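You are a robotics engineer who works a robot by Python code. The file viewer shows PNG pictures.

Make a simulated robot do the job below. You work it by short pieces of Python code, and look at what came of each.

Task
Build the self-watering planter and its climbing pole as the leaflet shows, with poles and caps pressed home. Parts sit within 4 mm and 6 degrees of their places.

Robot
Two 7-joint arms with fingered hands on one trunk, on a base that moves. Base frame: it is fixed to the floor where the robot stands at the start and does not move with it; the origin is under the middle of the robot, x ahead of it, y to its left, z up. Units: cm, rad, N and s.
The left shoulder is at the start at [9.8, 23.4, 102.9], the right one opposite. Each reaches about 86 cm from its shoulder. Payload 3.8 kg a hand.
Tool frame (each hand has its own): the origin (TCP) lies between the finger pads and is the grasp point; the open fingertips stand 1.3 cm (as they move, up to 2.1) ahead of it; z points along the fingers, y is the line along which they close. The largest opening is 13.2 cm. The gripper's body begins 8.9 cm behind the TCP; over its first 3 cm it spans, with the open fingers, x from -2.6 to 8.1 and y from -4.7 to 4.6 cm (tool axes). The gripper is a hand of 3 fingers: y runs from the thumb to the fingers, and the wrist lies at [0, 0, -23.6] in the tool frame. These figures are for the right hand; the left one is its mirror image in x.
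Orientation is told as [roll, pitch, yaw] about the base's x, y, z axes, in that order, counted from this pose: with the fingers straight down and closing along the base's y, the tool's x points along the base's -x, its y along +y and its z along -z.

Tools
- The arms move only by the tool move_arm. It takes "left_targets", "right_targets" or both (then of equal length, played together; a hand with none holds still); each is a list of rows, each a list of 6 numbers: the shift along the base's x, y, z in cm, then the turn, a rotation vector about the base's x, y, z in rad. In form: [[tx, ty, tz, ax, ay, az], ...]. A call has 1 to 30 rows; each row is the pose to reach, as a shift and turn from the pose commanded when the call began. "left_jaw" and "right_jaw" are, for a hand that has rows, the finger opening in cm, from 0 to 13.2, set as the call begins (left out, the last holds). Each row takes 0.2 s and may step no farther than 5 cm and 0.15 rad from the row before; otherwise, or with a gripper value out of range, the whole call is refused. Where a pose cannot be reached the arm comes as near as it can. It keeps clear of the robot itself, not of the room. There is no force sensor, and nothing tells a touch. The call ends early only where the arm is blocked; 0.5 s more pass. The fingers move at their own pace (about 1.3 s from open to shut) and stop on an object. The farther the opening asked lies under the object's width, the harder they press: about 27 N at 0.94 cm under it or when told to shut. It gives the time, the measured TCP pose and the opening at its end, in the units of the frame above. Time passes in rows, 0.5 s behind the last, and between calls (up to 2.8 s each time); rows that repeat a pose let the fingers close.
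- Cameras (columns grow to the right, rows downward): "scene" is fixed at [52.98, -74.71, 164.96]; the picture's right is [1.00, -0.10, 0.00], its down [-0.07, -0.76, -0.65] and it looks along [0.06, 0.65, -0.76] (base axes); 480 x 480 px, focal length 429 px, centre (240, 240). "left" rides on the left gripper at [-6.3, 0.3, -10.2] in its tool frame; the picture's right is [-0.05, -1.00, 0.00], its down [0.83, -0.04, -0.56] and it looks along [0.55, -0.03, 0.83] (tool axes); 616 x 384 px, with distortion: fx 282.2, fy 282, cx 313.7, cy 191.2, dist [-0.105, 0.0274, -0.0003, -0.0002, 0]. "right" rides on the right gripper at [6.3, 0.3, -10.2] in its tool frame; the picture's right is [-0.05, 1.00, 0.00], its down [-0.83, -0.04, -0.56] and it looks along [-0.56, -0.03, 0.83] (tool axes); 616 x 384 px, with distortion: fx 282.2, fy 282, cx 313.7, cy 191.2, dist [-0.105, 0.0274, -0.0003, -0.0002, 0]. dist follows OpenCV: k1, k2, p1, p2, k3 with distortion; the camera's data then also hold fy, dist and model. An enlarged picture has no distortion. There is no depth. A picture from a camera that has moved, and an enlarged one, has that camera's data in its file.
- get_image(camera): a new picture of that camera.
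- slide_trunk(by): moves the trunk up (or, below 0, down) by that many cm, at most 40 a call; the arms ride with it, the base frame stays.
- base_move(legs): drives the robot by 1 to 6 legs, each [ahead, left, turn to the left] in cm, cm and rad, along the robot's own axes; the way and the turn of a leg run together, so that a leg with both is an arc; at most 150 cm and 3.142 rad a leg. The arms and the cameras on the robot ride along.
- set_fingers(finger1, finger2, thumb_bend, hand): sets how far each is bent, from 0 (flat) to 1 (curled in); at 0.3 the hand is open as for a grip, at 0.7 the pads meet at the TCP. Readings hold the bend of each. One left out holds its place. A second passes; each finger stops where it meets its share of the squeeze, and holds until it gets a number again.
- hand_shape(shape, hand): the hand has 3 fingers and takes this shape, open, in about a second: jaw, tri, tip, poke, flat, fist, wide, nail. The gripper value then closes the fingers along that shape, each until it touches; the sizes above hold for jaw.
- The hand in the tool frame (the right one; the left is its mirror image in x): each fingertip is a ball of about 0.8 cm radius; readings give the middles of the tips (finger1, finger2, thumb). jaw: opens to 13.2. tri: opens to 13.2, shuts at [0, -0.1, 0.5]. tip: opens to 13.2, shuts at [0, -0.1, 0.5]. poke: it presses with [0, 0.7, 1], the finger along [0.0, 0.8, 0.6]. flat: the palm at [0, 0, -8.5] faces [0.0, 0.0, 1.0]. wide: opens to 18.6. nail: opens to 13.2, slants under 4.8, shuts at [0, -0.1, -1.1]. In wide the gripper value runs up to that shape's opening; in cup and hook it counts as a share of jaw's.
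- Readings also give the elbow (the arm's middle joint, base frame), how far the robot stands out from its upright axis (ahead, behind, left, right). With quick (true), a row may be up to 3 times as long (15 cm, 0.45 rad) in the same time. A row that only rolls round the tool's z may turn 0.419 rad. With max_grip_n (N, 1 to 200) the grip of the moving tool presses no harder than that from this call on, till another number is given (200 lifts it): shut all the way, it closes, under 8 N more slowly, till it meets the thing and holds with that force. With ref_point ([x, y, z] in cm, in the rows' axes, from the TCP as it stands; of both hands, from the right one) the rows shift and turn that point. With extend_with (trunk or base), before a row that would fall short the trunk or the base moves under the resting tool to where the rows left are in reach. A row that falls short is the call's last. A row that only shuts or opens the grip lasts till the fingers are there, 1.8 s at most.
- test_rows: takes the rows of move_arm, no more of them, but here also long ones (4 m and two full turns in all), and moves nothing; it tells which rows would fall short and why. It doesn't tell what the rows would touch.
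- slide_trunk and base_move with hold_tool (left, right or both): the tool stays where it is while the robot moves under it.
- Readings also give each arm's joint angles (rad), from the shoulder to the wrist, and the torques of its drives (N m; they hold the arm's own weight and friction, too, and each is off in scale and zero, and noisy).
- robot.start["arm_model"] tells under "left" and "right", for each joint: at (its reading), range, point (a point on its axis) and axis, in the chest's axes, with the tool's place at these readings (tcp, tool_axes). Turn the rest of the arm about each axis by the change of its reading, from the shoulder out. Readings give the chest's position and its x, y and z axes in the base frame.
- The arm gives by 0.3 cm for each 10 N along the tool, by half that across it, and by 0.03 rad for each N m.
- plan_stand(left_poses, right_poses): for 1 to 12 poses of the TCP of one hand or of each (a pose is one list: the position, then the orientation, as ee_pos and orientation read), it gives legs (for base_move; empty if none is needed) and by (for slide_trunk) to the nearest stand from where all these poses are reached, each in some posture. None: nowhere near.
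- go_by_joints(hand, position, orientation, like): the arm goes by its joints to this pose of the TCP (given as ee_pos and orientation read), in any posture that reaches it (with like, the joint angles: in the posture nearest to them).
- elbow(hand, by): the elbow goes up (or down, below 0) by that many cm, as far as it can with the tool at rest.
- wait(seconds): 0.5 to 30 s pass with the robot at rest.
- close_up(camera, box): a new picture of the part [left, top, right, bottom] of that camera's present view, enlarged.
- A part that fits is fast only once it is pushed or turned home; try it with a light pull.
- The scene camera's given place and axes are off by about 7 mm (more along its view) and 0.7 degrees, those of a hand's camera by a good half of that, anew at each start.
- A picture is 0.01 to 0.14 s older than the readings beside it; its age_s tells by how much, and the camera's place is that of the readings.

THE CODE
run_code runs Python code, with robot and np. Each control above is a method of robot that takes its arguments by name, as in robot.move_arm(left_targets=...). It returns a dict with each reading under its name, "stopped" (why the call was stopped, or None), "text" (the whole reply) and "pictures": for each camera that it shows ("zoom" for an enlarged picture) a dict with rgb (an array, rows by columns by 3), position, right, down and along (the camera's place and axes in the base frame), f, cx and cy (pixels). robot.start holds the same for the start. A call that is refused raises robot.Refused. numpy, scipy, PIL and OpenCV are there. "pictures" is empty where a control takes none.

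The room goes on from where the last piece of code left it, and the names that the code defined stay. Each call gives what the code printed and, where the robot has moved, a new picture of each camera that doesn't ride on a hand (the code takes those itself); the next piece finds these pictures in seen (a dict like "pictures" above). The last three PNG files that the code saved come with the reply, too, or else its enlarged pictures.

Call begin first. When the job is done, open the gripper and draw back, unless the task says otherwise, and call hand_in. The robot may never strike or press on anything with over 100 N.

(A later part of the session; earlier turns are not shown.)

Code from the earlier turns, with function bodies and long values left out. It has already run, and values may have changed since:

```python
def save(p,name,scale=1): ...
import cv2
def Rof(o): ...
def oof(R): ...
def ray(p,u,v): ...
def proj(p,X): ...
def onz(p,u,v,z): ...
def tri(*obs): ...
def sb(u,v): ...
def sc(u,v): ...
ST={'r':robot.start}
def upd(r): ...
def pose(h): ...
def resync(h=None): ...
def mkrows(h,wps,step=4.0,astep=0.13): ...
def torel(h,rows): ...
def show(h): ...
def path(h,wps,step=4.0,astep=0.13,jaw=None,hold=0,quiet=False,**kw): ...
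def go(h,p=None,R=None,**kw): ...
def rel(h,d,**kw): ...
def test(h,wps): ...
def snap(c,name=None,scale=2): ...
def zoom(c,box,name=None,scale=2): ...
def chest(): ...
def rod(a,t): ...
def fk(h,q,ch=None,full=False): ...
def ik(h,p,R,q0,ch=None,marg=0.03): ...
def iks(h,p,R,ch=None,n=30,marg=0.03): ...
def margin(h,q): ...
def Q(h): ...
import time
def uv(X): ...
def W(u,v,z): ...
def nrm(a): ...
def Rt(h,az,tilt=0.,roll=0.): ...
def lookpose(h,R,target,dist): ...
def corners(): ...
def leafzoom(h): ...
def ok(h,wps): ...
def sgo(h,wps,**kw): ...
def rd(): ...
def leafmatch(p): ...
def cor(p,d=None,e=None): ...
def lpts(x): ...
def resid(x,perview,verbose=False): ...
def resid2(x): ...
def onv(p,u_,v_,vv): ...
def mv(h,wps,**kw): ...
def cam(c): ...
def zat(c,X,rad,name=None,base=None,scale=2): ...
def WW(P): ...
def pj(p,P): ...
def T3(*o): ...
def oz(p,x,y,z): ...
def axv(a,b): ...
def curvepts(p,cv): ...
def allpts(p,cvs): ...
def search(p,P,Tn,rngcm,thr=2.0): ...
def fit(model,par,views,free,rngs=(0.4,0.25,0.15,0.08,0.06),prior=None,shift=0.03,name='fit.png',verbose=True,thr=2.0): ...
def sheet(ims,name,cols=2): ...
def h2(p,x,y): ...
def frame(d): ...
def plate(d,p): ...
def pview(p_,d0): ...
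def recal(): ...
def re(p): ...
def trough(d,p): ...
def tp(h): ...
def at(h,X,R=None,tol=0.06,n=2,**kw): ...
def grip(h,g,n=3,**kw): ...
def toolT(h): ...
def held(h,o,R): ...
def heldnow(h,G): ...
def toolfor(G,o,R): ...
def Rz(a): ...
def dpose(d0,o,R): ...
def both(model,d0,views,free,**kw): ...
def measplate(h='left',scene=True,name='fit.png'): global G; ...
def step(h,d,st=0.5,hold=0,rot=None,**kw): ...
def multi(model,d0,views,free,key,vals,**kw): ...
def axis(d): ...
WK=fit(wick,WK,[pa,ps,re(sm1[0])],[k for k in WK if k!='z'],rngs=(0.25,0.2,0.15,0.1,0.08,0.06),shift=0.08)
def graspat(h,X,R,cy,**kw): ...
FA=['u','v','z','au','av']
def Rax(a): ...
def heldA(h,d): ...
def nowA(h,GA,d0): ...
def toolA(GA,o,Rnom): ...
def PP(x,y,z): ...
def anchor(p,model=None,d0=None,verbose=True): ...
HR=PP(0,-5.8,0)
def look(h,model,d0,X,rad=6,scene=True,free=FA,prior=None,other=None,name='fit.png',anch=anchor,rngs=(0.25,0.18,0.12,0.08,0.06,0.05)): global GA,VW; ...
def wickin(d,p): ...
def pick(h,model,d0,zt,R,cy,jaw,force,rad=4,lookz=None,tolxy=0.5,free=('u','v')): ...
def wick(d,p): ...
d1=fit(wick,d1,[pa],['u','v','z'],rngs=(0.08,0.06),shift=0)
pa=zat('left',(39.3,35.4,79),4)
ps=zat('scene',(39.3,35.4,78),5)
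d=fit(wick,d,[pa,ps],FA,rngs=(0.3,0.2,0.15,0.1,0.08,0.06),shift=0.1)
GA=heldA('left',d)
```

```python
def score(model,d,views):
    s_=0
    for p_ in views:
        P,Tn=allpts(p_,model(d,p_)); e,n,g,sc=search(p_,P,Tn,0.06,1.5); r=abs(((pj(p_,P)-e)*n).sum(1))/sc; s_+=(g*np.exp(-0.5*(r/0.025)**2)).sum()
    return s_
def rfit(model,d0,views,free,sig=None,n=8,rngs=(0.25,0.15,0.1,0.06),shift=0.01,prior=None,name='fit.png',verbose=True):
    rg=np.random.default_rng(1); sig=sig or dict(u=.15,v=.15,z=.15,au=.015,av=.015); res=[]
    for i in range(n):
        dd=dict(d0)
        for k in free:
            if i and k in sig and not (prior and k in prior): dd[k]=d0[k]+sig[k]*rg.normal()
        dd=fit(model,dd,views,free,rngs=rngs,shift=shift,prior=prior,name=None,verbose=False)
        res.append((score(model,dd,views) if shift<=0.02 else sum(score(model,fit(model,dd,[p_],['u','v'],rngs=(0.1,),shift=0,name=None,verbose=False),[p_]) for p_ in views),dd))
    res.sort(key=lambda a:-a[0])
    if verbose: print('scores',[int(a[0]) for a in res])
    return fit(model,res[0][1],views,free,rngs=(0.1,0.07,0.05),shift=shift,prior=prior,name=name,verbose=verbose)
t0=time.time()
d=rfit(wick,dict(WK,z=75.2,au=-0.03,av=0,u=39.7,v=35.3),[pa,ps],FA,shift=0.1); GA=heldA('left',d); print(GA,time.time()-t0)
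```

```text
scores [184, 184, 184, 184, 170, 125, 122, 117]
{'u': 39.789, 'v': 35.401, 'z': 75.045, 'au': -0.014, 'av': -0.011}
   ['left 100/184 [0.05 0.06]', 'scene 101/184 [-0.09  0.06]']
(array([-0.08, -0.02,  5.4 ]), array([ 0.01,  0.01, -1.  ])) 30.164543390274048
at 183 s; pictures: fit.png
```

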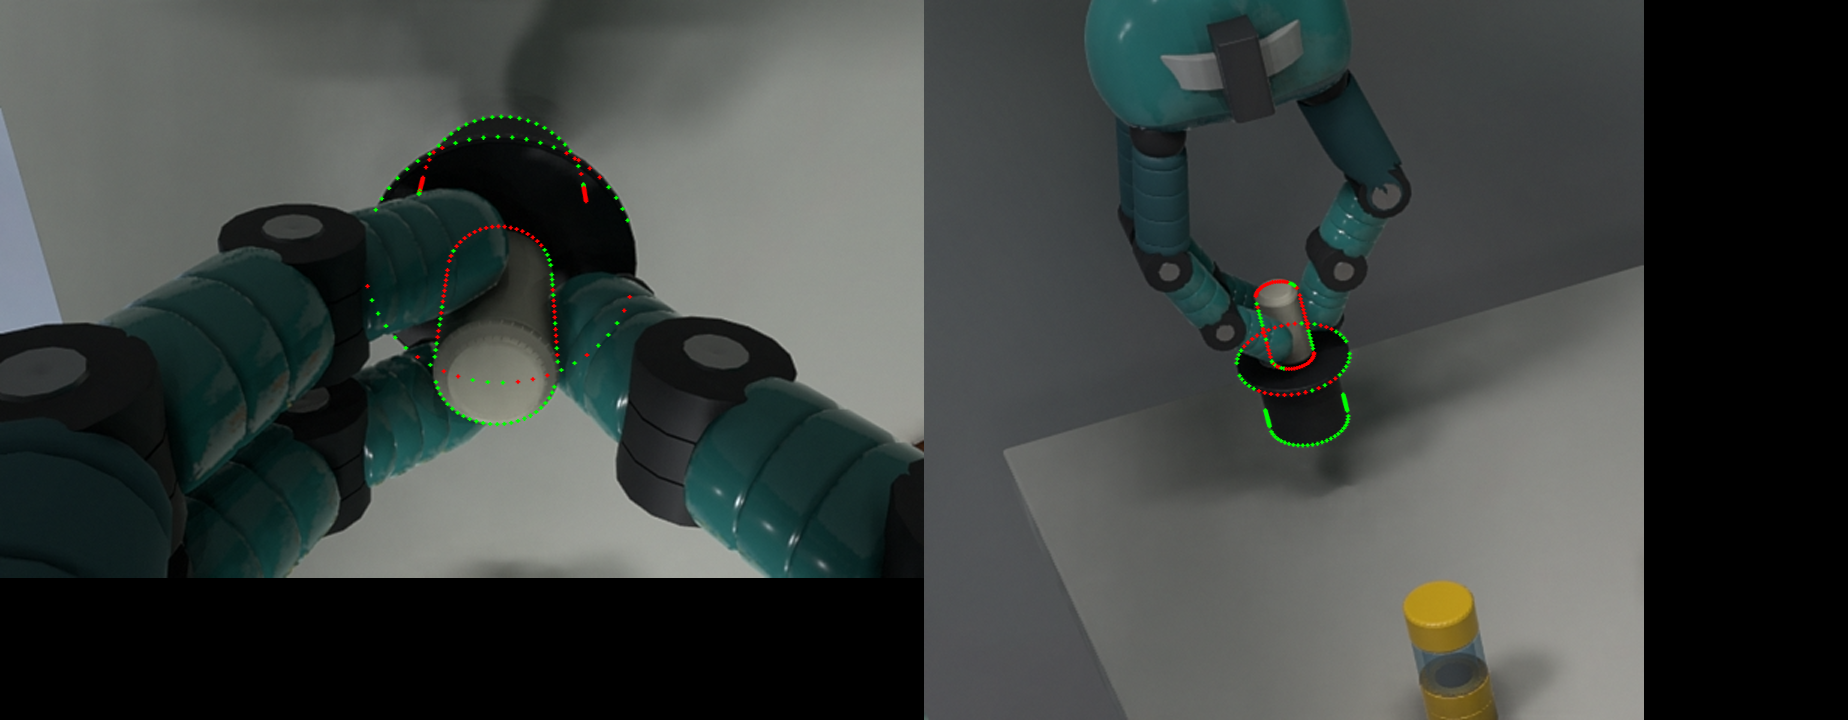

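```python
def look(h,model,d0,X,rad=6,scene=True,free=FA,prior=None,other=None,name='fit.png',anch=anchor,n=5,own=True):
    global GA,VW
    vs=[zat(h,X,rad)] if own else []
    if scene: vs.append(zat('scene',X,rad))
    if other: vs.append(zat(other,X,rad))
    va=[anch(p_) for p_ in vs]; VW=va
    e=uv(vs[0]['position']-va[0]['position']) if own else np.zeros(3)
    d=nowA(h,GA,d0); d.update(u=d['u']-e[0],v=d['v']-e[1],z=d['z']-e[2])
    d=rfit(model,d,va,free,n=n,prior=prior,name=name,sig=dict(u=.1,v=.1,z=.1,au=.01,av=.01))
    GA=heldA(h,dict(d,u=d['u']+e[0],v=d['v']+e[1],z=d['z']+e[2]))
    return d
step('left',(0,0,9),st=3)
at('left',(45,5,90),Rt('left',np.pi/2),n=0)
X,R=toolA(GA,HR+[0,0,7.5],Rt('left',np.pi/2)); at('left',X,R,n=0,step=3)
X,R=toolA(GA,HR+[0,0,0.9],Rt('left',np.pi/2)); at('left',X,R,n=0,step=1.5)
d=look('left',wick,WK,HR+[0,-1,2]); print(axis(d)[0]-HR)
```

```text
left tcp [39.51 35.21 89.66] lag [-0.13 -0.15  0.24] rot [ 0. -2.  0.] gap 0.44 tau [4.9, 8.13, 5.63, -2.93, 0.18, 0.15, -0.02]
left at [45.2   5.15 89.52] rot err [1. 0. 1.] gap 0.44 elbow [ 35.42  33.72 111.56] q [ 1.53  1.29 -0.99  2.28 -1.53  1.62  1.35]
left at [ 46.32 -20.06  89.26] rot err [ 4.  2. -1.] gap 0.43 elbow [ 46.72   9.59 108.7 ] q [ 1.81  0.49 -1.14  1.79 -1.64  1.7   1.67]
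left at [ 46.03 -20.52  82.85] rot err [ 2.  0. -1.] gap 0.43 elbow [ 46.21   9.78 105.11] q [ 1.72  0.46 -1.23  1.78 -1.75  1.62  1.67]
anchor left [0.07 0.01 0.05] inl 159 / 219
anchor scene [ 0.   -0.04 -0.03] inl 226 / 364
scores [202, 202, 202, 201, 201]
{'u': 45.851, 'v': -20.517, 'z': 77.691, 'au': -0.01, 'av': 0.01}
   ['left 89/184 [-0. -0.]', 'scene 113/184 [0. 0.]']
[-0.27 -0.34  1.26]
at 190 s; pictures: scene, fit.png
```

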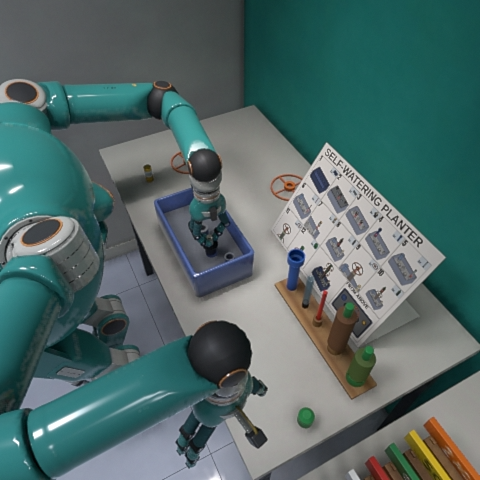

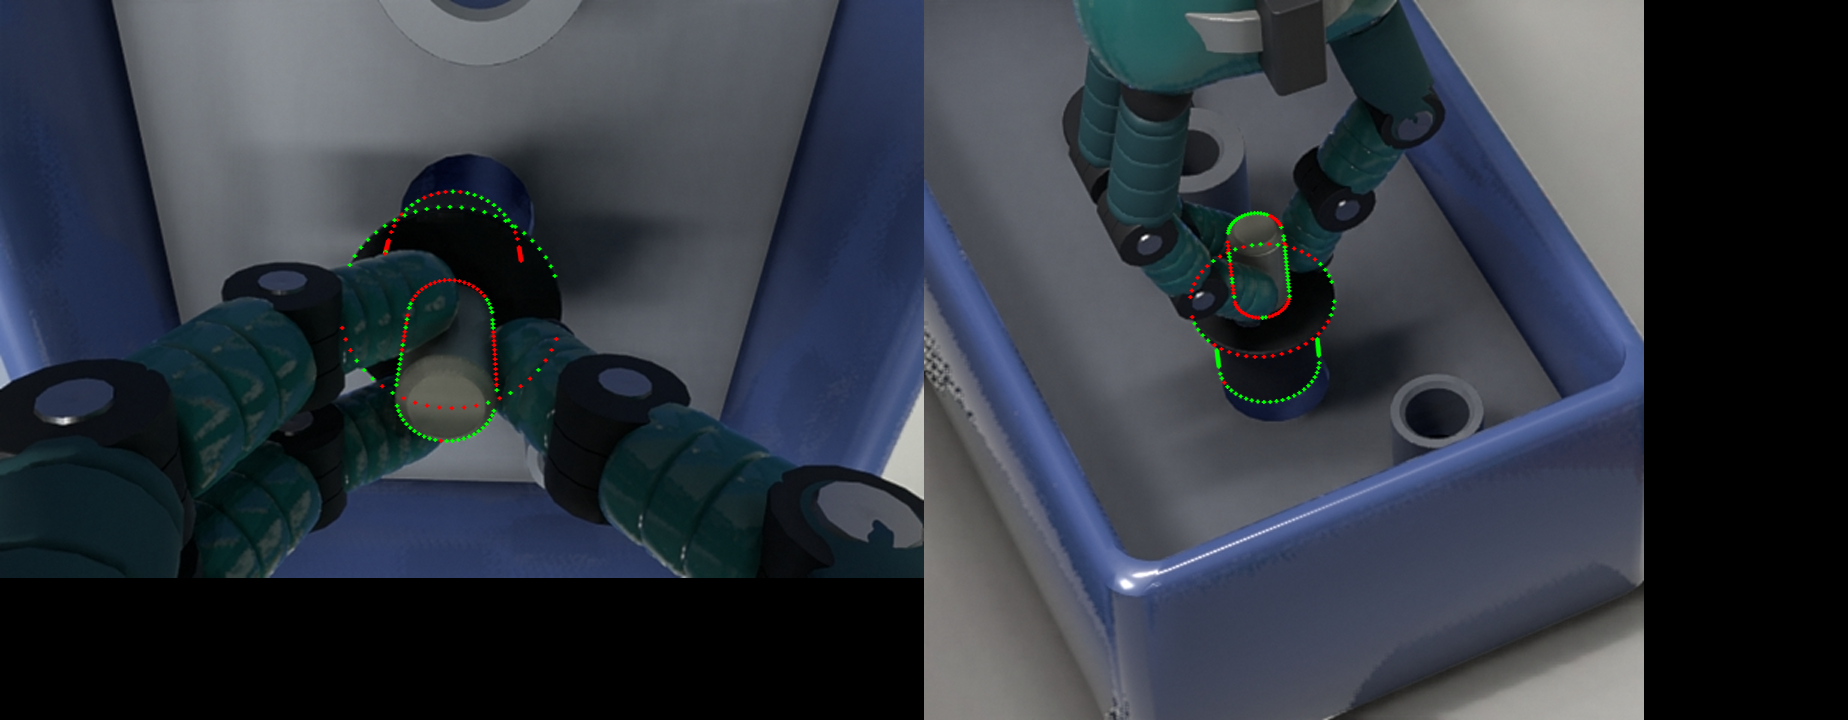

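```python
e=axis(d)[0]-HR
step('left',(-e[0],-e[1],-e[2]+0.35)); d=look('left',wick,WK,HR+[0,-1,2],n=3); e=axis(d)[0]-HR; print(e)
```

```text
left tcp [ 46.33 -20.15  82.2 ] lag [-0.1  -0.3   0.37] rot [1. 0. 1.] gap 0.43 tau [15.77, 2.0, 6.66, 0.57, 0.09, 0.06, -0.06]
anchor left [-0.08  0.03 -0.02] inl 179 / 233
anchor scene [ 0.   -0.04 -0.03] inl 218 / 350
scores [177, 175, 174]
{'u': 46.205, 'v': -20.172, 'z': 76.858, 'au': -0.005, 'av': 0.016}
   ['left 93/184 [0.01 0.  ]', 'scene 95/184 [-0.01  0.  ]']
[ 0.08 -0.    0.43]
at 191 s; pictures: scene, fit.png
```

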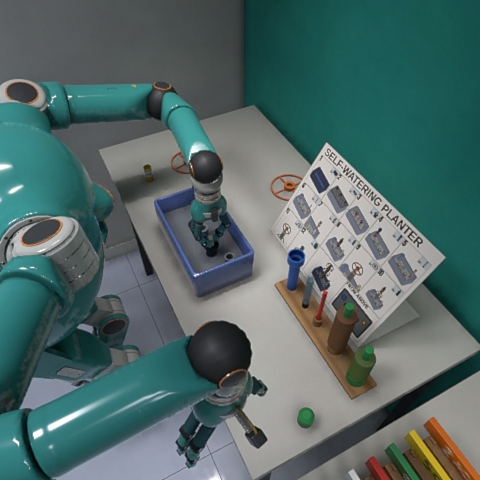

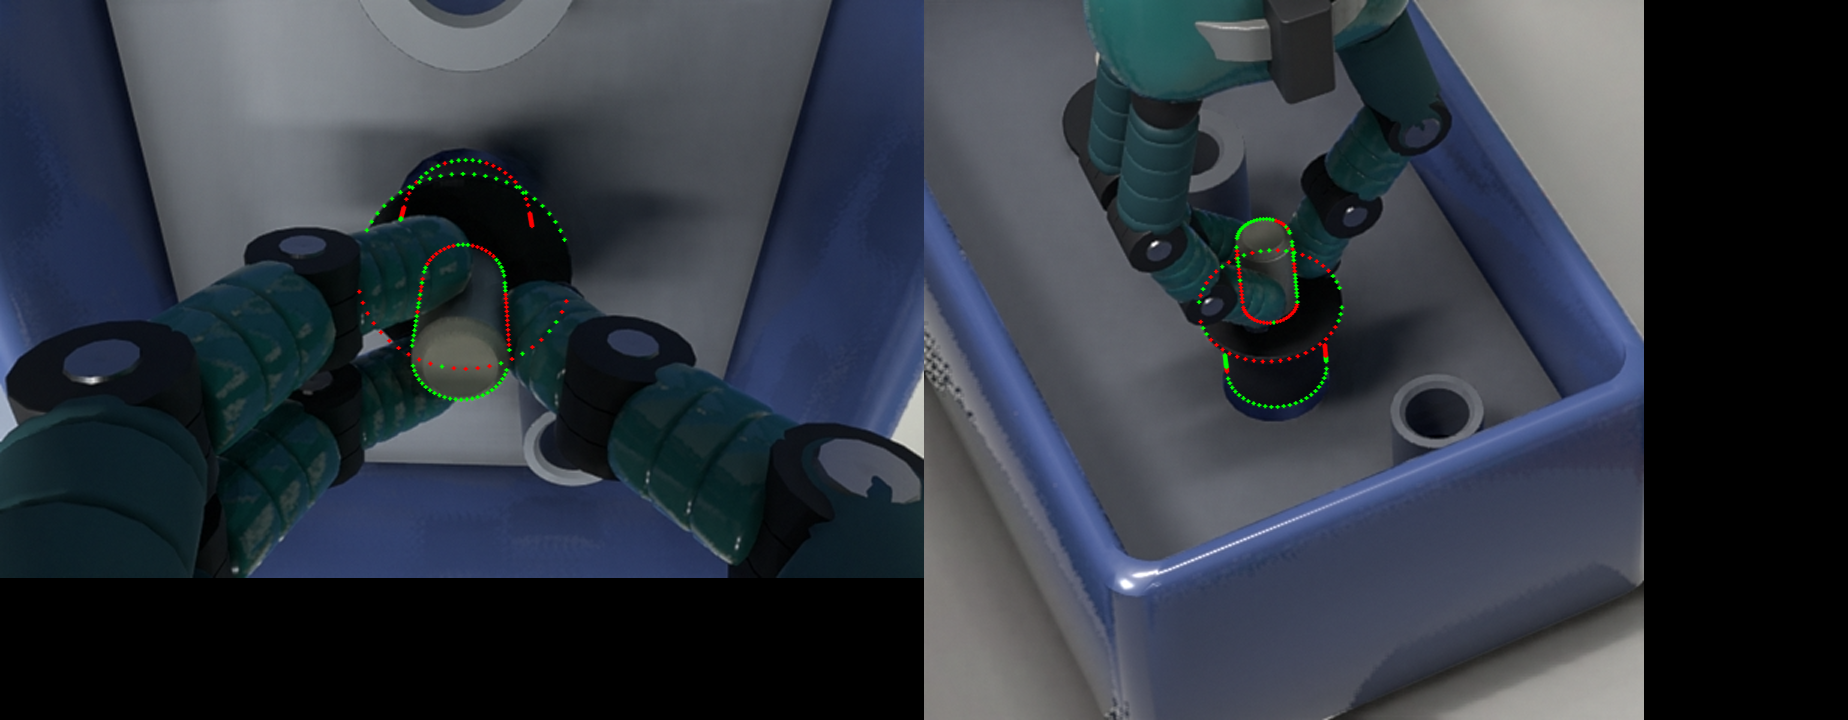

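```python
step('left',(-0.07,0,0)); step('left',(0,0,-1.2),st=0.2); d=look('left',wickin,WK,HR+[0,-1,2],n=3); e=axis(d)[0]-HR; print(e)
```

```text
left tcp [ 46.27 -19.93  82.17] lag [-0.09 -0.09  0.34] rot [ 1.  0. -1.] gap 0.43 tau [15.54, 2.03, 6.36, 0.91, 0.07, 0.11, 0.03]
left tcp [ 46.3  -19.99  80.95] lag [-0.06 -0.14  0.32] rot [3. 0. 1.] gap 0.43 tau [15.9, 1.52, 6.44, 0.59, 0.08, 0.05, 0.01]
anchor left [-0.07  0.    0.02] inl 188 / 238
anchor scene [ 0.01 -0.04 -0.03] inl 218 / 343
scores [134, 133, 131]
{'u': 46.065, 'v': -20.104, 'z': 75.626, 'au': -0.003, 'av': 0.02}
   ['left 73/128 [0. 0.]', 'scene 58/128 [-0. -0.]']
[-0.06  0.07 -0.81]
at 193 s; pictures: scene, fit.png
```

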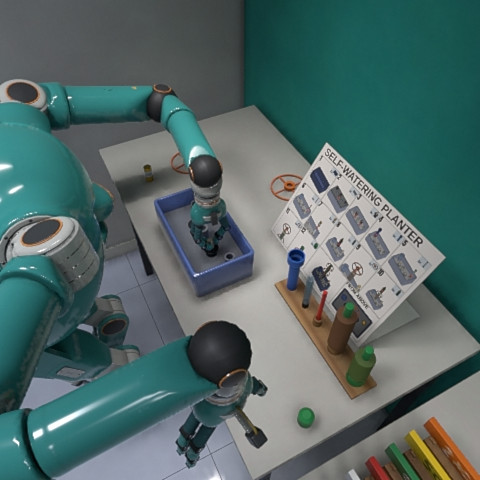

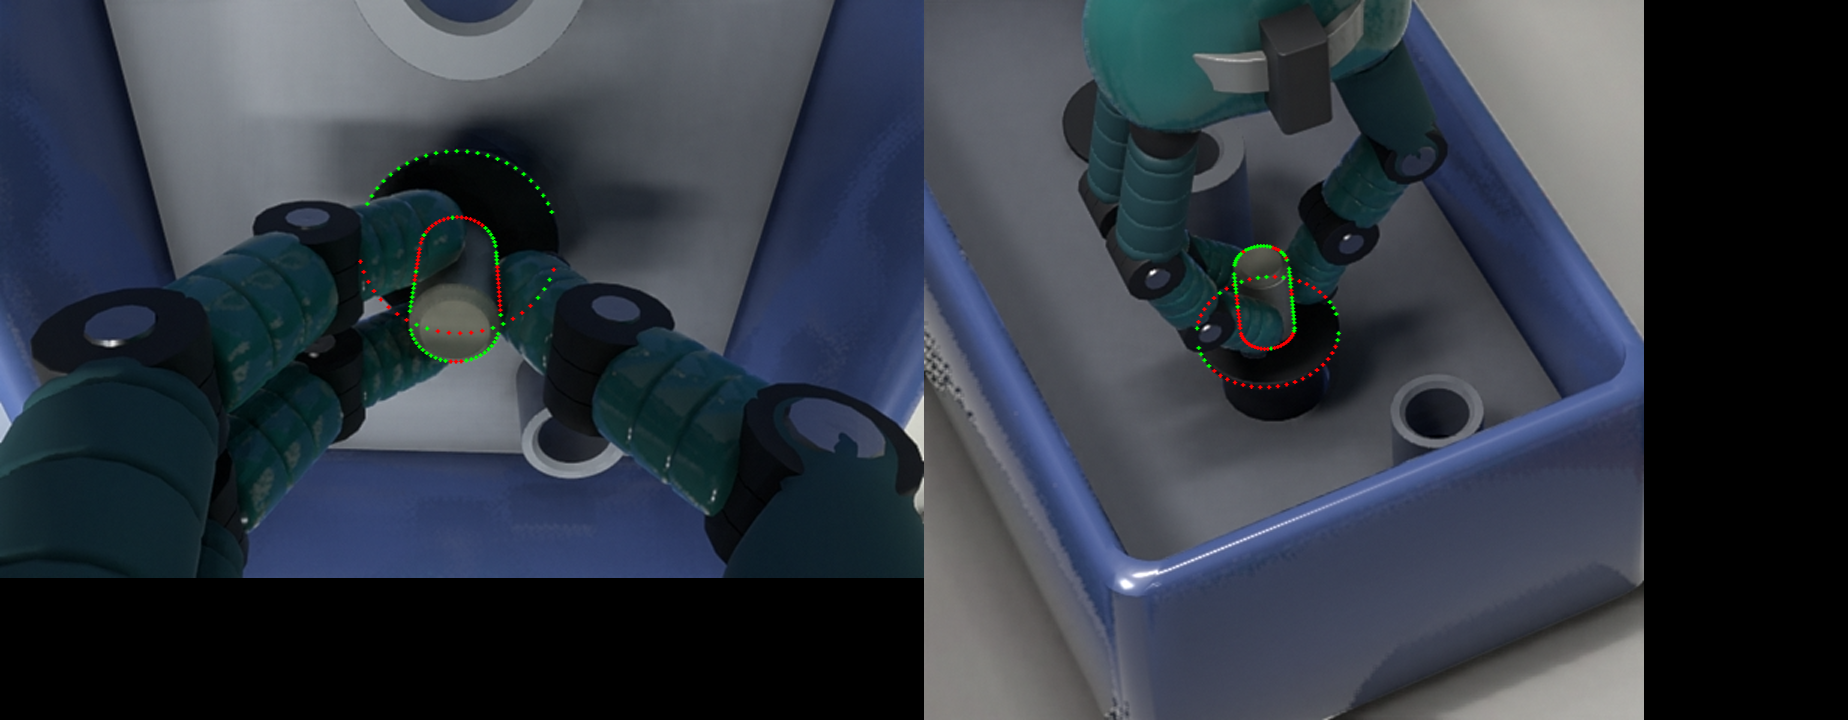

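```python
step('left',(0,0,-1.9),st=0.3)
grip('left',3.5,n=4,max_grip_n=200)
step('left',(0,0,9),st=2)
pa=anchor(zat('left',HR+[0,-1,1],6)); ps=anchor(zat('scene',HR+[0,0,1],6))
d=fit(wickin,dict(WK,u=HR[0],v=HR[1],z=HR[2]-2.75,au=0,av=0),[pa,ps],FA,rngs=(0.25,0.18,0.12,0.08,0.06),shift=0.01,name=None); print(axis(d)[0]-HR)
at('left',(44,12,98),Rt('left',np.pi/2),n=0)
RK=[zat('scene',X,11) for X in [(62,-42,79),(63,-60,82)]]; sheet([cv2.resize(p_['rgb'],(900,900),interpolation=cv2.INTER_CUBIC) for p_ in RK],'a.png')
print(uv(pose('right')[0]),Q('right'))
```

```text
left tcp [ 46.28 -20.12  79.03] lag [-0.09 -0.27  0.3 ] rot [ 3.  0. -1.] gap 0.43 tau [15.73, 1.1, 6.34, 0.93, 0.08, 0.07, 0.01]
gap 3.48 tips [[-1.19, 2.48, 0.54], [1.19, 2.55, 0.42], [0.0, -2.56, 0.48]] tcp [ 46.28 -20.13  79.05] 
left tcp [ 46.49 -19.96  88.02] lag [ 0.13 -0.12  0.29] rot [1. 0. 1.] gap 3.49 tau [16.66, 1.72, 6.47, -0.07, 0.14, 0.14, -0.03]
anchor left [ 0.09  0.1  -0.01] inl 198 / 238
anchor scene [-0.02  0.03  0.02] inl 254 / 380
{'u': 46.17, 'v': -20.21, 'z': 73.643, 'au': -0.002, 'av': -0.011}
   ['left 110/128 [0. 0.]', 'scene 88/128 [-0.  0.]']
[ 0.05 -0.04 -2.79]
left at [43.63 12.16 98.11] rot err [-6. -3. -1.] gap 3.49 elbow [ 28.84  37.65 116.46] q [ 1.52  1.57 -0.74  2.29 -1.26  1.7   1.14]
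[ 29.92 -67.87  97.86] [ 2.08  2.52 -1.61  2.13 -1.32  1.66 -0.23]
at 200 s; pictures: scene, a.png
```

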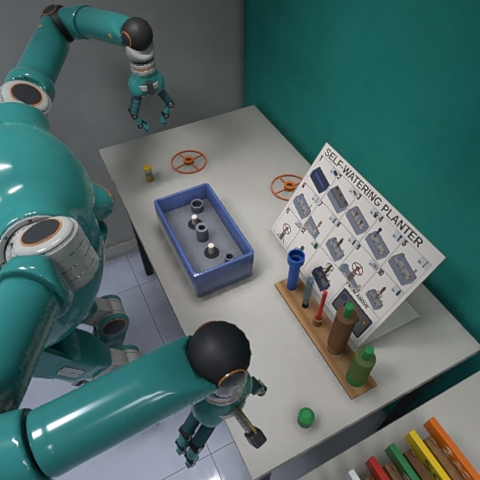

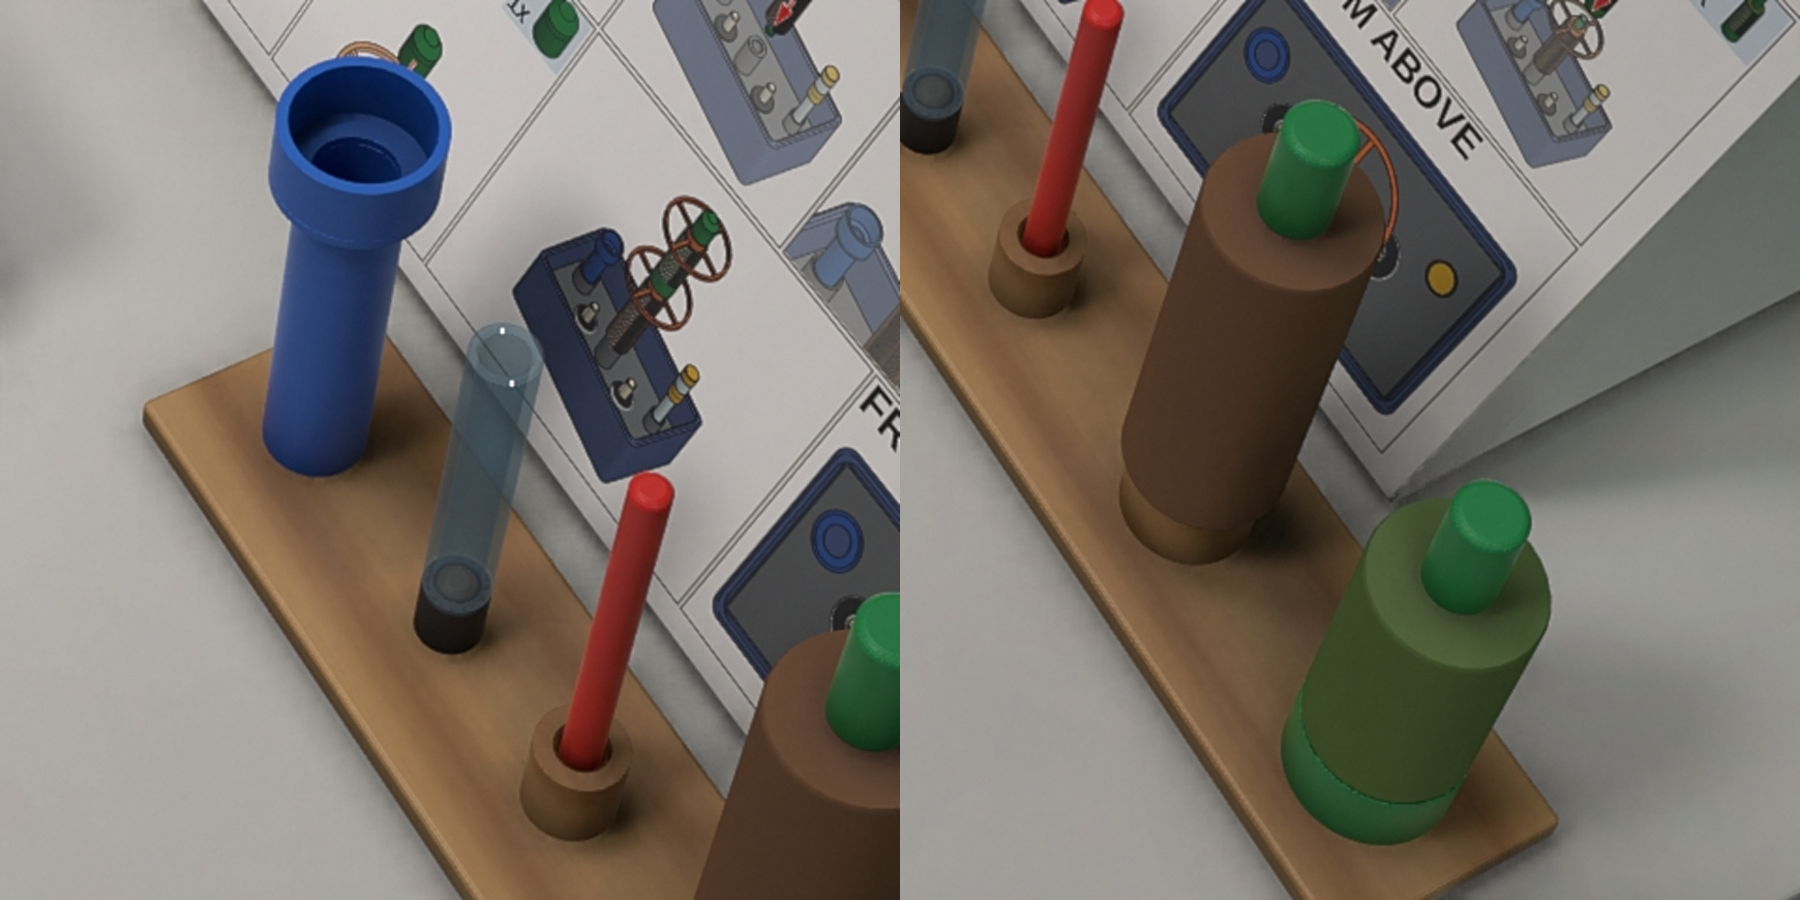

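```python
mv('right',[(W(36,-55,96),Rt('right',-2.0)),(W(42,-50,88),Rt('right',-3.1)),(W(46,-49,84),Rt('right',-3.1,-0.35))]); rd()
b=cam('right'); save(b,'a.png',2)
RV=[zat('right',X,9,base=b) for X in [(61.5,-42,80),(62,-58,82)]]; sheet([cv2.resize(p_['rgb'],None,fx=2,fy=2,interpolation=cv2.INTER_CUBIC) for p_ in RV],'b.png',1)
```

```text
right pos [ 60.03 -30.35  83.92] ori [0.001, -0.348, 0.396] err [ 0.02 -0.09 -0.08] [0.0, 0.002, 0.005] gap 13.18 q [ 1.68  1.9  -1.67  2.44 -2.02  0.9   2.64] t 204.2
at 205 s; pictures: scene, a.png, b.png
```

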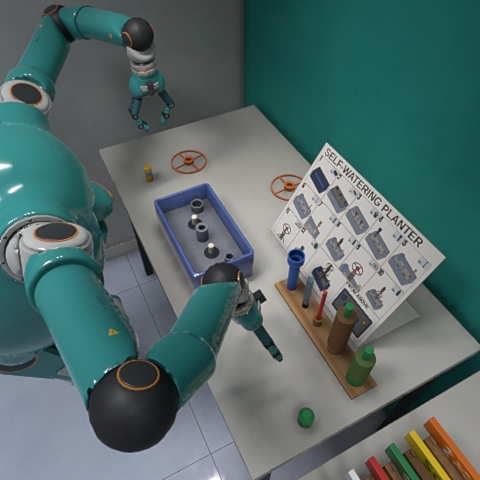

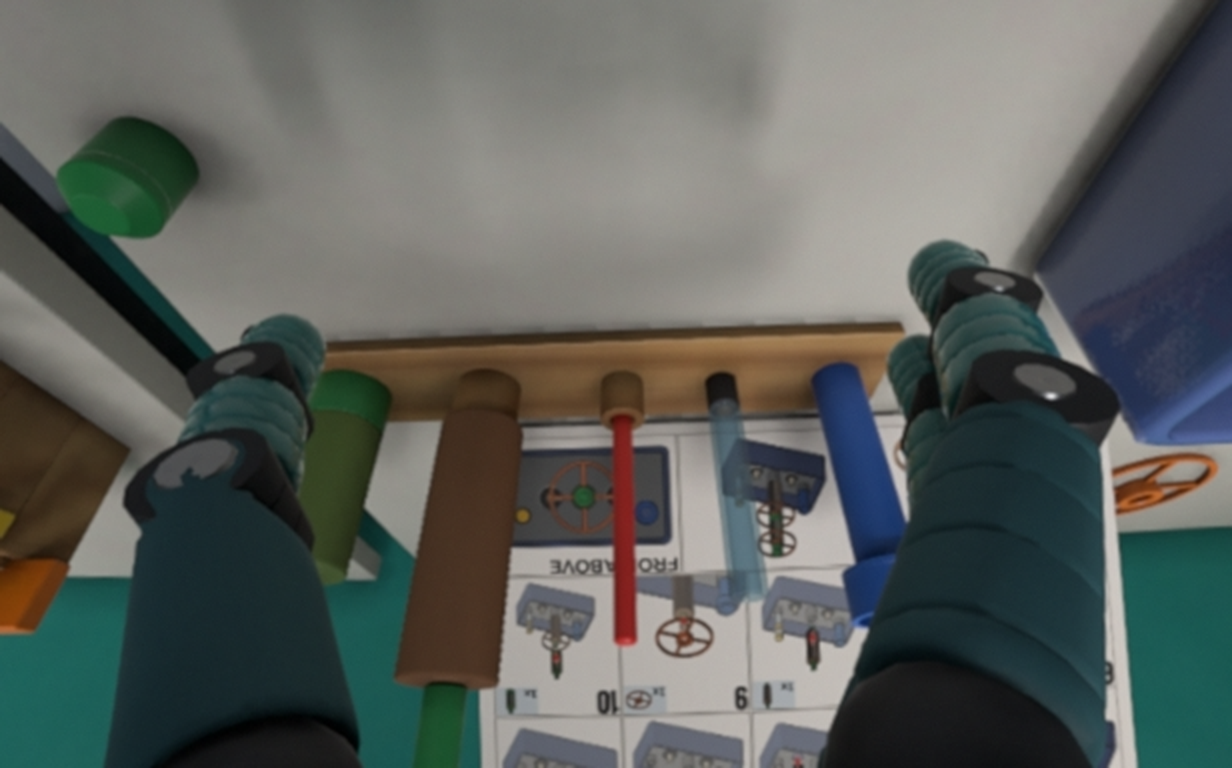

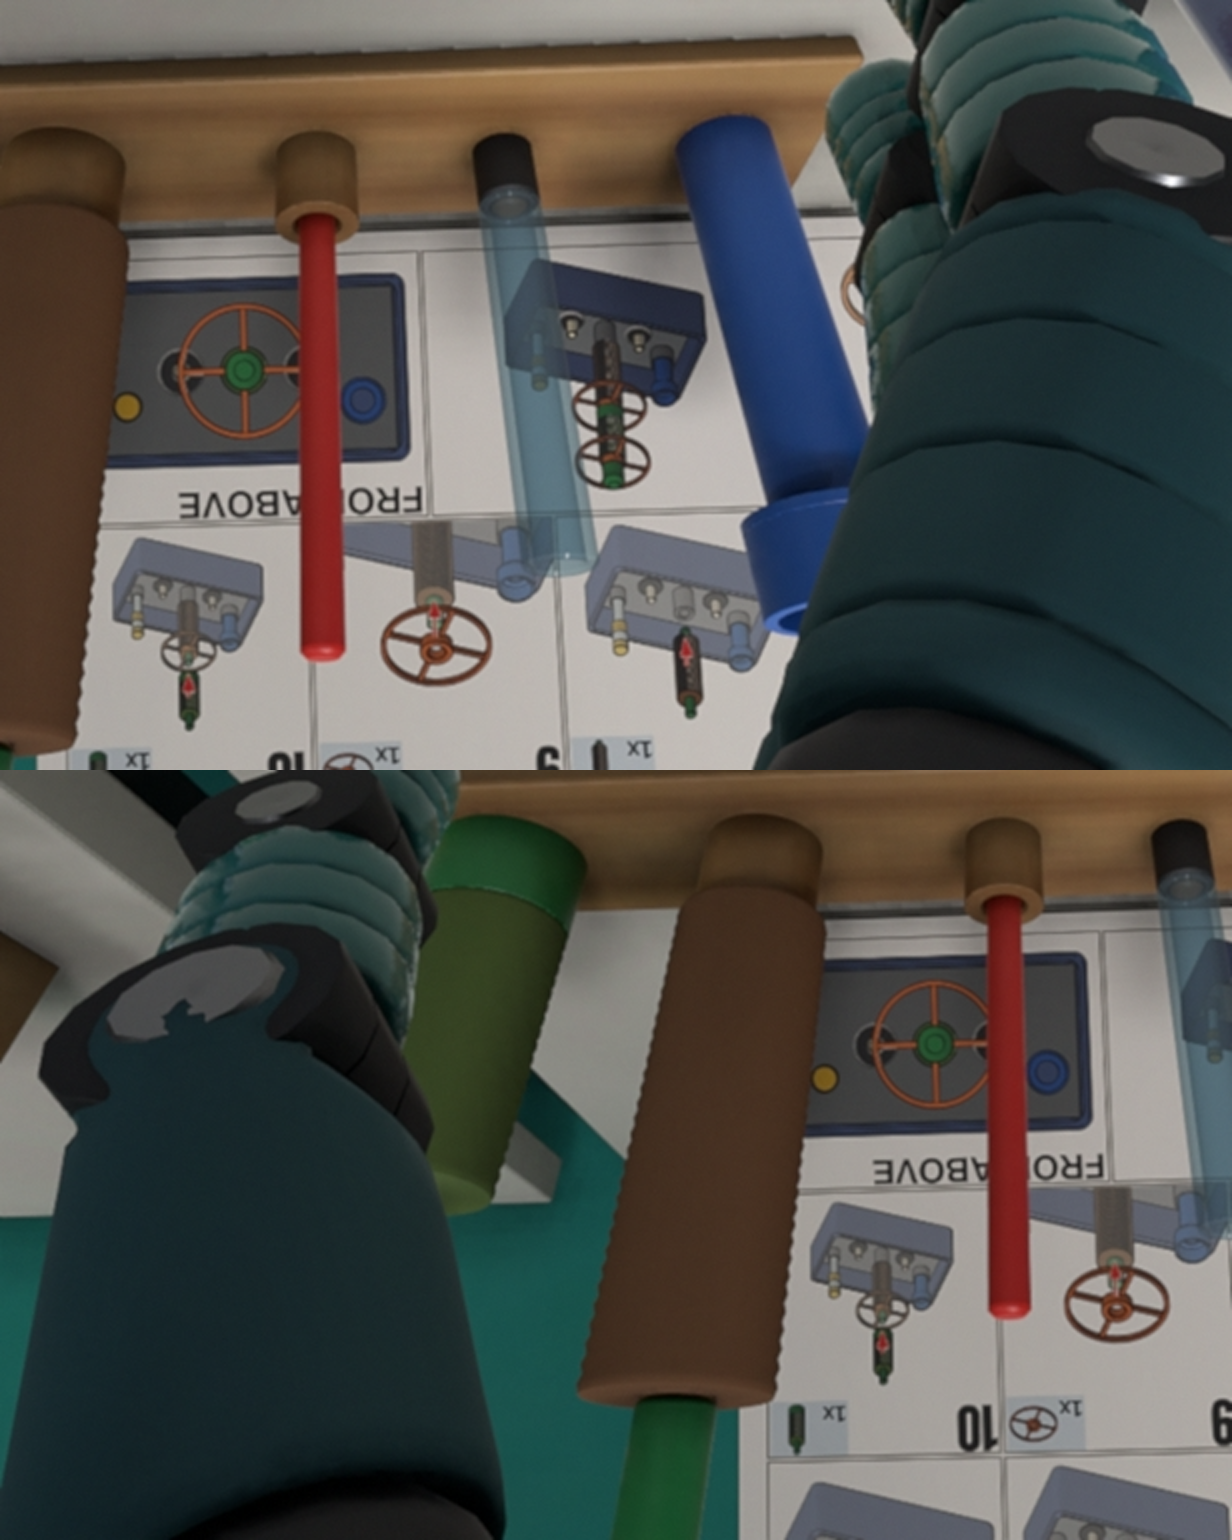

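```python
k=480/900
def rk(i,x,y): return (RK[i],(x-900*i)*k,y*k)
def rv(i,x,y): return (RV[i],x/2,(y-770*i)/2)
print('rod top',T3(rk(0,651,491),rv(0,323,652)))
print('rod sock',T3(rk(0,583,748),rv(0,317,222)))
print('tube top',T3(rk(0,505,354),rv(0,561,563)))
print('tube black',T3(rk(0,456,584),rv(0,509,202)))
print('brown shoulder',T3(rk(1,1292,208),rv(1,678,1391)))
print('rack corner',T3(rk(0,144,405),rv(0,860,56)))
for z_ in (72.8,73.):
    print('blue base',oz(*rk(0,316,432),z_),oz(*rv(0,727,146),z_),'tube base',oz(*rk(0,450,625),z_),oz(*rv(0,502,153),z_),'green base',oz(*rk(1,1368,768),z_),oz(*rv(1,510,862),z_))
```

```text
rod top (array([ 62.2 , -48.8 ,  86.43]), array([0.02, 0.02]))
rod sock (array([ 62.26, -48.78,  75.07]), array([0.04, 0.04]))
tube top (array([ 62.01, -43.26,  84.66]), array([0.02, 0.02]))
tube black (array([ 62.02, -43.25,  74.62]), array([0.04, 0.04]))
brown shoulder (array([ 62.49, -56.29,  87.99]), array([0.09, 0.09]))
rack corner (array([ 58.26, -33.95,  72.51]), array([0.05, 0.05]))
blue base [ 61.85 -36.72  72.8 ] [ 61.88 -36.6   72.8 ] tube base [ 62.05 -43.29  72.8 ] [ 62.09 -43.27  72.8 ] green base [ 62.65 -64.48  72.8 ] [ 62.92 -64.57  72.8 ]
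blue base [ 61.76 -36.83  73.  ] [ 61.61 -36.73  73.  ] tube base [ 61.97 -43.39  73.  ] [ 61.82 -43.33  73.  ] green base [ 62.56 -64.54  73.  ] [ 62.64 -64.4   73.  ]
at 205 s; pictures: none, as the robot has not moved
```

```python
def blue(d,p):
    o,a=axis(d)
    return [('c',o+a*0.08,a,d['r0'],'front'),('s',o+a*0.2,o+a*(d['h1']-2),d['r0']),('c',o+a*d['h1'],a,d['r1'],'front'),('s',o+a*d['h1'],o+a*d['h2'],d['r1']),('c',o+a*d['h2'],a,d['r1'],'full'),('c',o+a*d['h2'],a,d['ri'],'full')]
def tube(d,p):
    o,a=axis(d)
    return [('c',o+a*0.05,a,d['r0'],'front'),('s',o+a*0.1,o+a*d['h1'],d['r0']),('c',o+a*d['h1'],a,d['r0'],'front'),('s',o+a*d['h1'],o+a*(d['h2']/2),d['r0']),('s',o+a*(d['h2']/2),o+a*d['h2'],d['r0']),('c',o+a*(d['h2']-0.03),a,d['r0'],'back')]
def rod(d,p):
    o,a=axis(d)
    return [('s',o+a*2.5,o+a*8,d['r0']),('s',o+a*8,o+a*(d['h2']-0.2),d['r0']),('c',o+a*(d['h2']-0.08),a,d['r0']-0.03,'back')]
rodrigues=None
def rod_(a,t):
    K=np.array([[0,-a[2],a[1]],[a[2],0,-a[0]],[-a[1],a[0],0]]); return np.eye(3)+np.sin(t)*K+(1-np.cos(t))*K@K
rodm=rod; rod=rod_
def pole(d,p):
    o,a=axis(d)   # origin: lower end of the thick body
    return [('c',o+a*0.08,a,d['r0'],'front'),('s',o+a*0.2,o+a*(d['h1']/2),d['r0']),('s',o+a*(d['h1']/2),o+a*(d['h1']-0.2),d['r0']),('c',o+a*(d['h1']-0.07),a,d['r0']-0.03,'full'),('c',o+a*d['h1'],a,d['r2'],'front'),('s',o+a*d['h1'],o+a*(d['h2']-0.2),d['r2']),('c',o+a*(d['h2']-0.08),a,d['r2']-0.03,'back')]
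bl=onv(RK[0],363*k,124*k,-36.7); print('blue top',bl)
print('brown top',onv(RK[1],(1323-900)*k,133*k,-56.3),'green sh',onv(RK[1],(1457-900)*k,584*k,-64.5),'green top',onv(RK[1],(1492-900)*k,516*k,-64.5))
rr=(0.3,0.2,0.15,0.1,0.08,0.06)
BL=fit(blue,dict(u=61.85,v=-36.7,z=72.8,r0=1.35,h1=bl[2]-72.8-2.2,r1=1.95,h2=bl[2]-72.8,ri=1.65),[RK[0],RV[0]],['u','v','r0','h1','r1','h2','ri'],rngs=rr,shift=0.05,name='a.png')
TB=fit(tube,dict(u=62.03,v=-43.27,z=72.8,r0=0.87,h1=1.85,h2=11.9),[RK[0],RV[0]],['u','v','r0','h1','h2'],rngs=rr[1:],shift=0.05,name='b.png')
RD=fit(rodm,dict(u=62.26,v=-48.8,z=72.8,r0=0.5,h2=13.7,au=0,av=0),[RK[0],RV[0]],['u','v','r0','h2','au','av'],rngs=rr[1:],shift=0.05,name='c.png')
```

```text
blue top [ 61.82 -36.7   85.87]
brown top [ 62.54 -56.3   91.52] green sh [ 62.47 -64.5   83.77] green top [ 62.5  -64.5   87.28]
{'u': 61.758, 'v': -36.791, 'r0': 1.362, 'h1': 11.023, 'r1': 2.087, 'h2': 13.207, 'ri': 1.791}
   ['scene 204/208 [0.01 0.  ]', 'right 116/208 [ 0.   -0.04]']
{'u': 61.966, 'v': -43.323, 'r0': 0.881, 'h1': 1.995, 'h2': 11.989}
   ['scene 151/168 [ 0.01 -0.04]', 'right 135/168 [ 0.02 -0.01]']
{'u': 62.209, 'v': -48.794, 'r0': 0.502, 'h2': 13.785, 'au': -0.001, 'av': -0.001}
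   ['scene 77/88 [-0. -0.]', 'right 67/88 [-0. -0.]']
at 205 s; pictures: a.png, b.png, c.png
```

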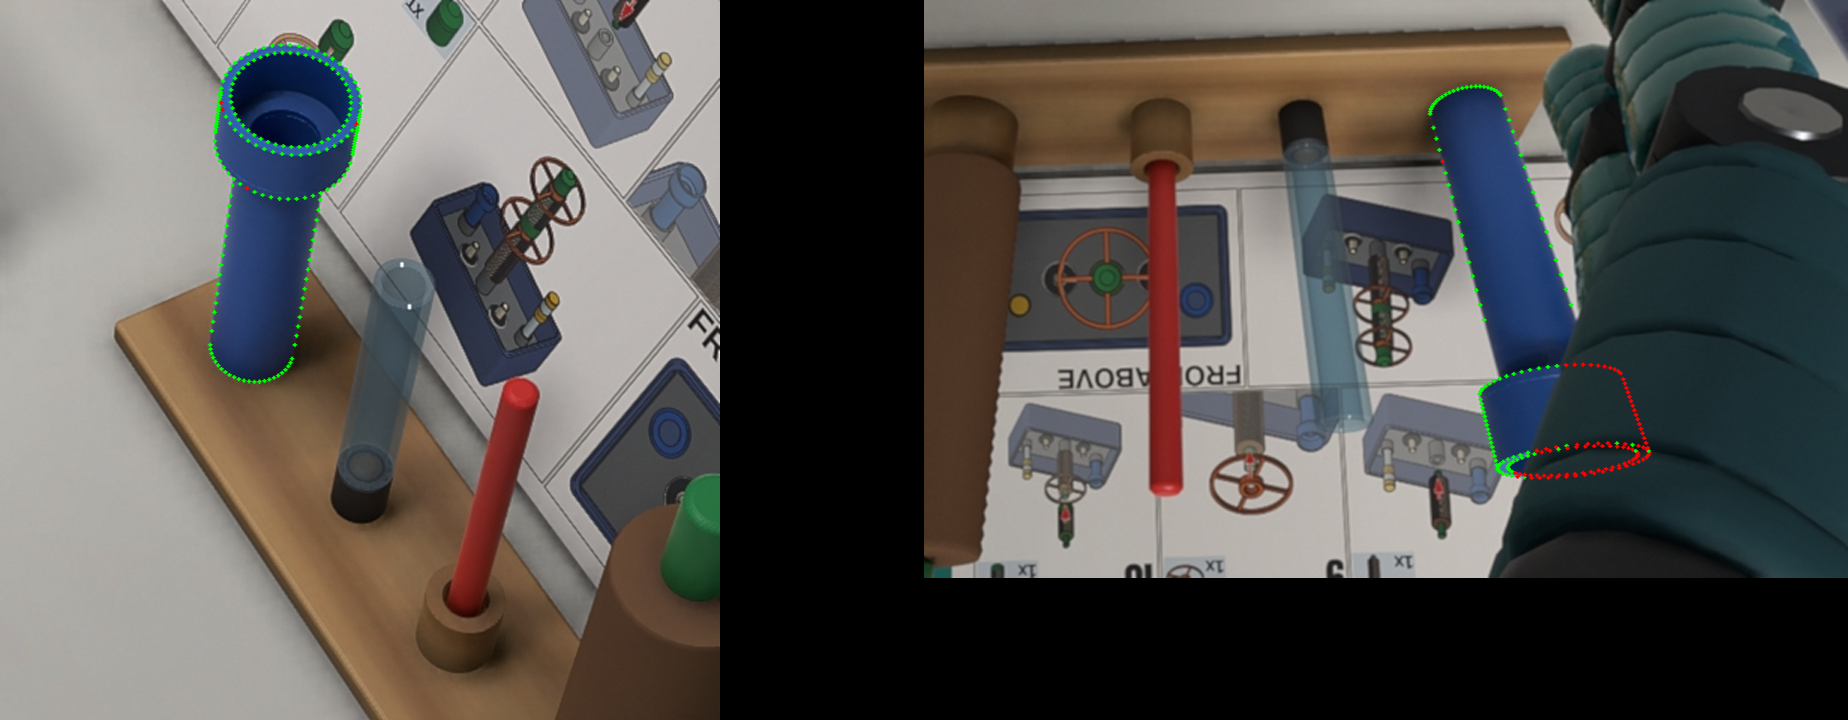

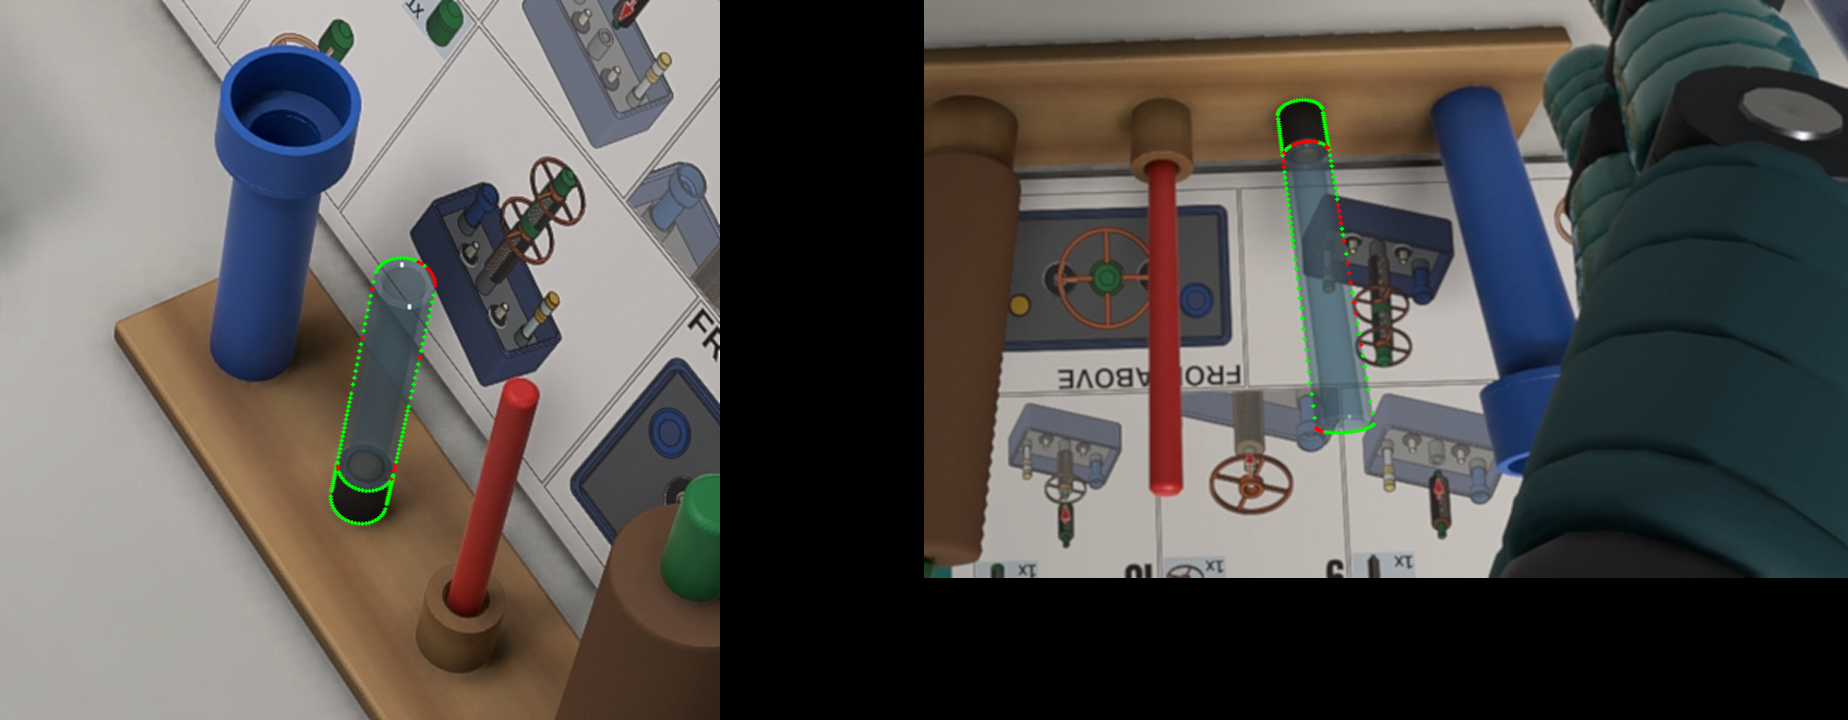

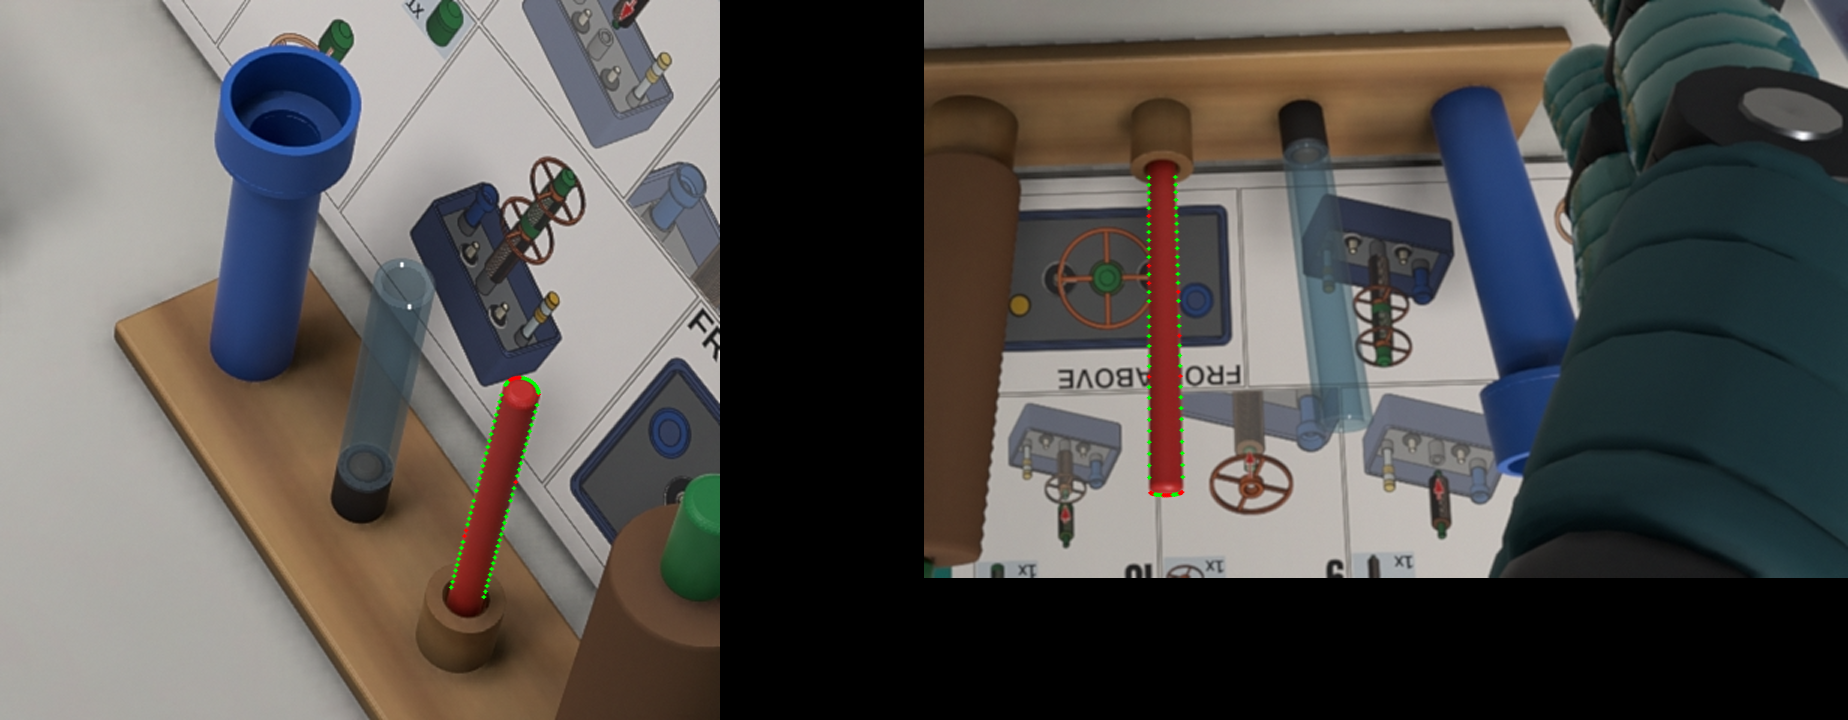

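```python
mv('right',[(W(44,-48,94),Rt('right',-3.0)),(W(46,-44,97),Rt('right',-1.5)),(W(52,-40,97),Rt('right',0))],jaw=5.6)
at('right',(BL['u'],BL['v'],91),Rt('right',0),n=0)
pa=zat('right',(BL['u'],BL['v'],82),8); ps=zat('scene',(BL['u'],BL['v'],80),8)
d=fit(blue,BL,[pa,ps],['u','v'],rngs=rr,shift=0.08)
```

```text
right pos [ 62.74 -19.64  97.28] ori [-0.003, -0.003, -2.793] err [0.18 0.1  0.28] [0.002, 0.004, -0.001] gap 5.55 q [ 1.98  1.45 -1.4   1.98 -1.3   1.53 -0.61] t 210.4
right at [ 62.08 -37.19  91.01] rot err [-1.  4. -1.] gap 5.55 elbow [ 39.84 -57.23 117.74] q [ 1.91  1.16 -1.47  1.58 -1.4   1.45 -0.75]
{'u': 61.644, 'v': -36.863}
   ['right 154/208 [0.03 0.21]', 'scene 95/208 [ 0.06 -0.08]']
at 211 s; pictures: scene, fit.png
```

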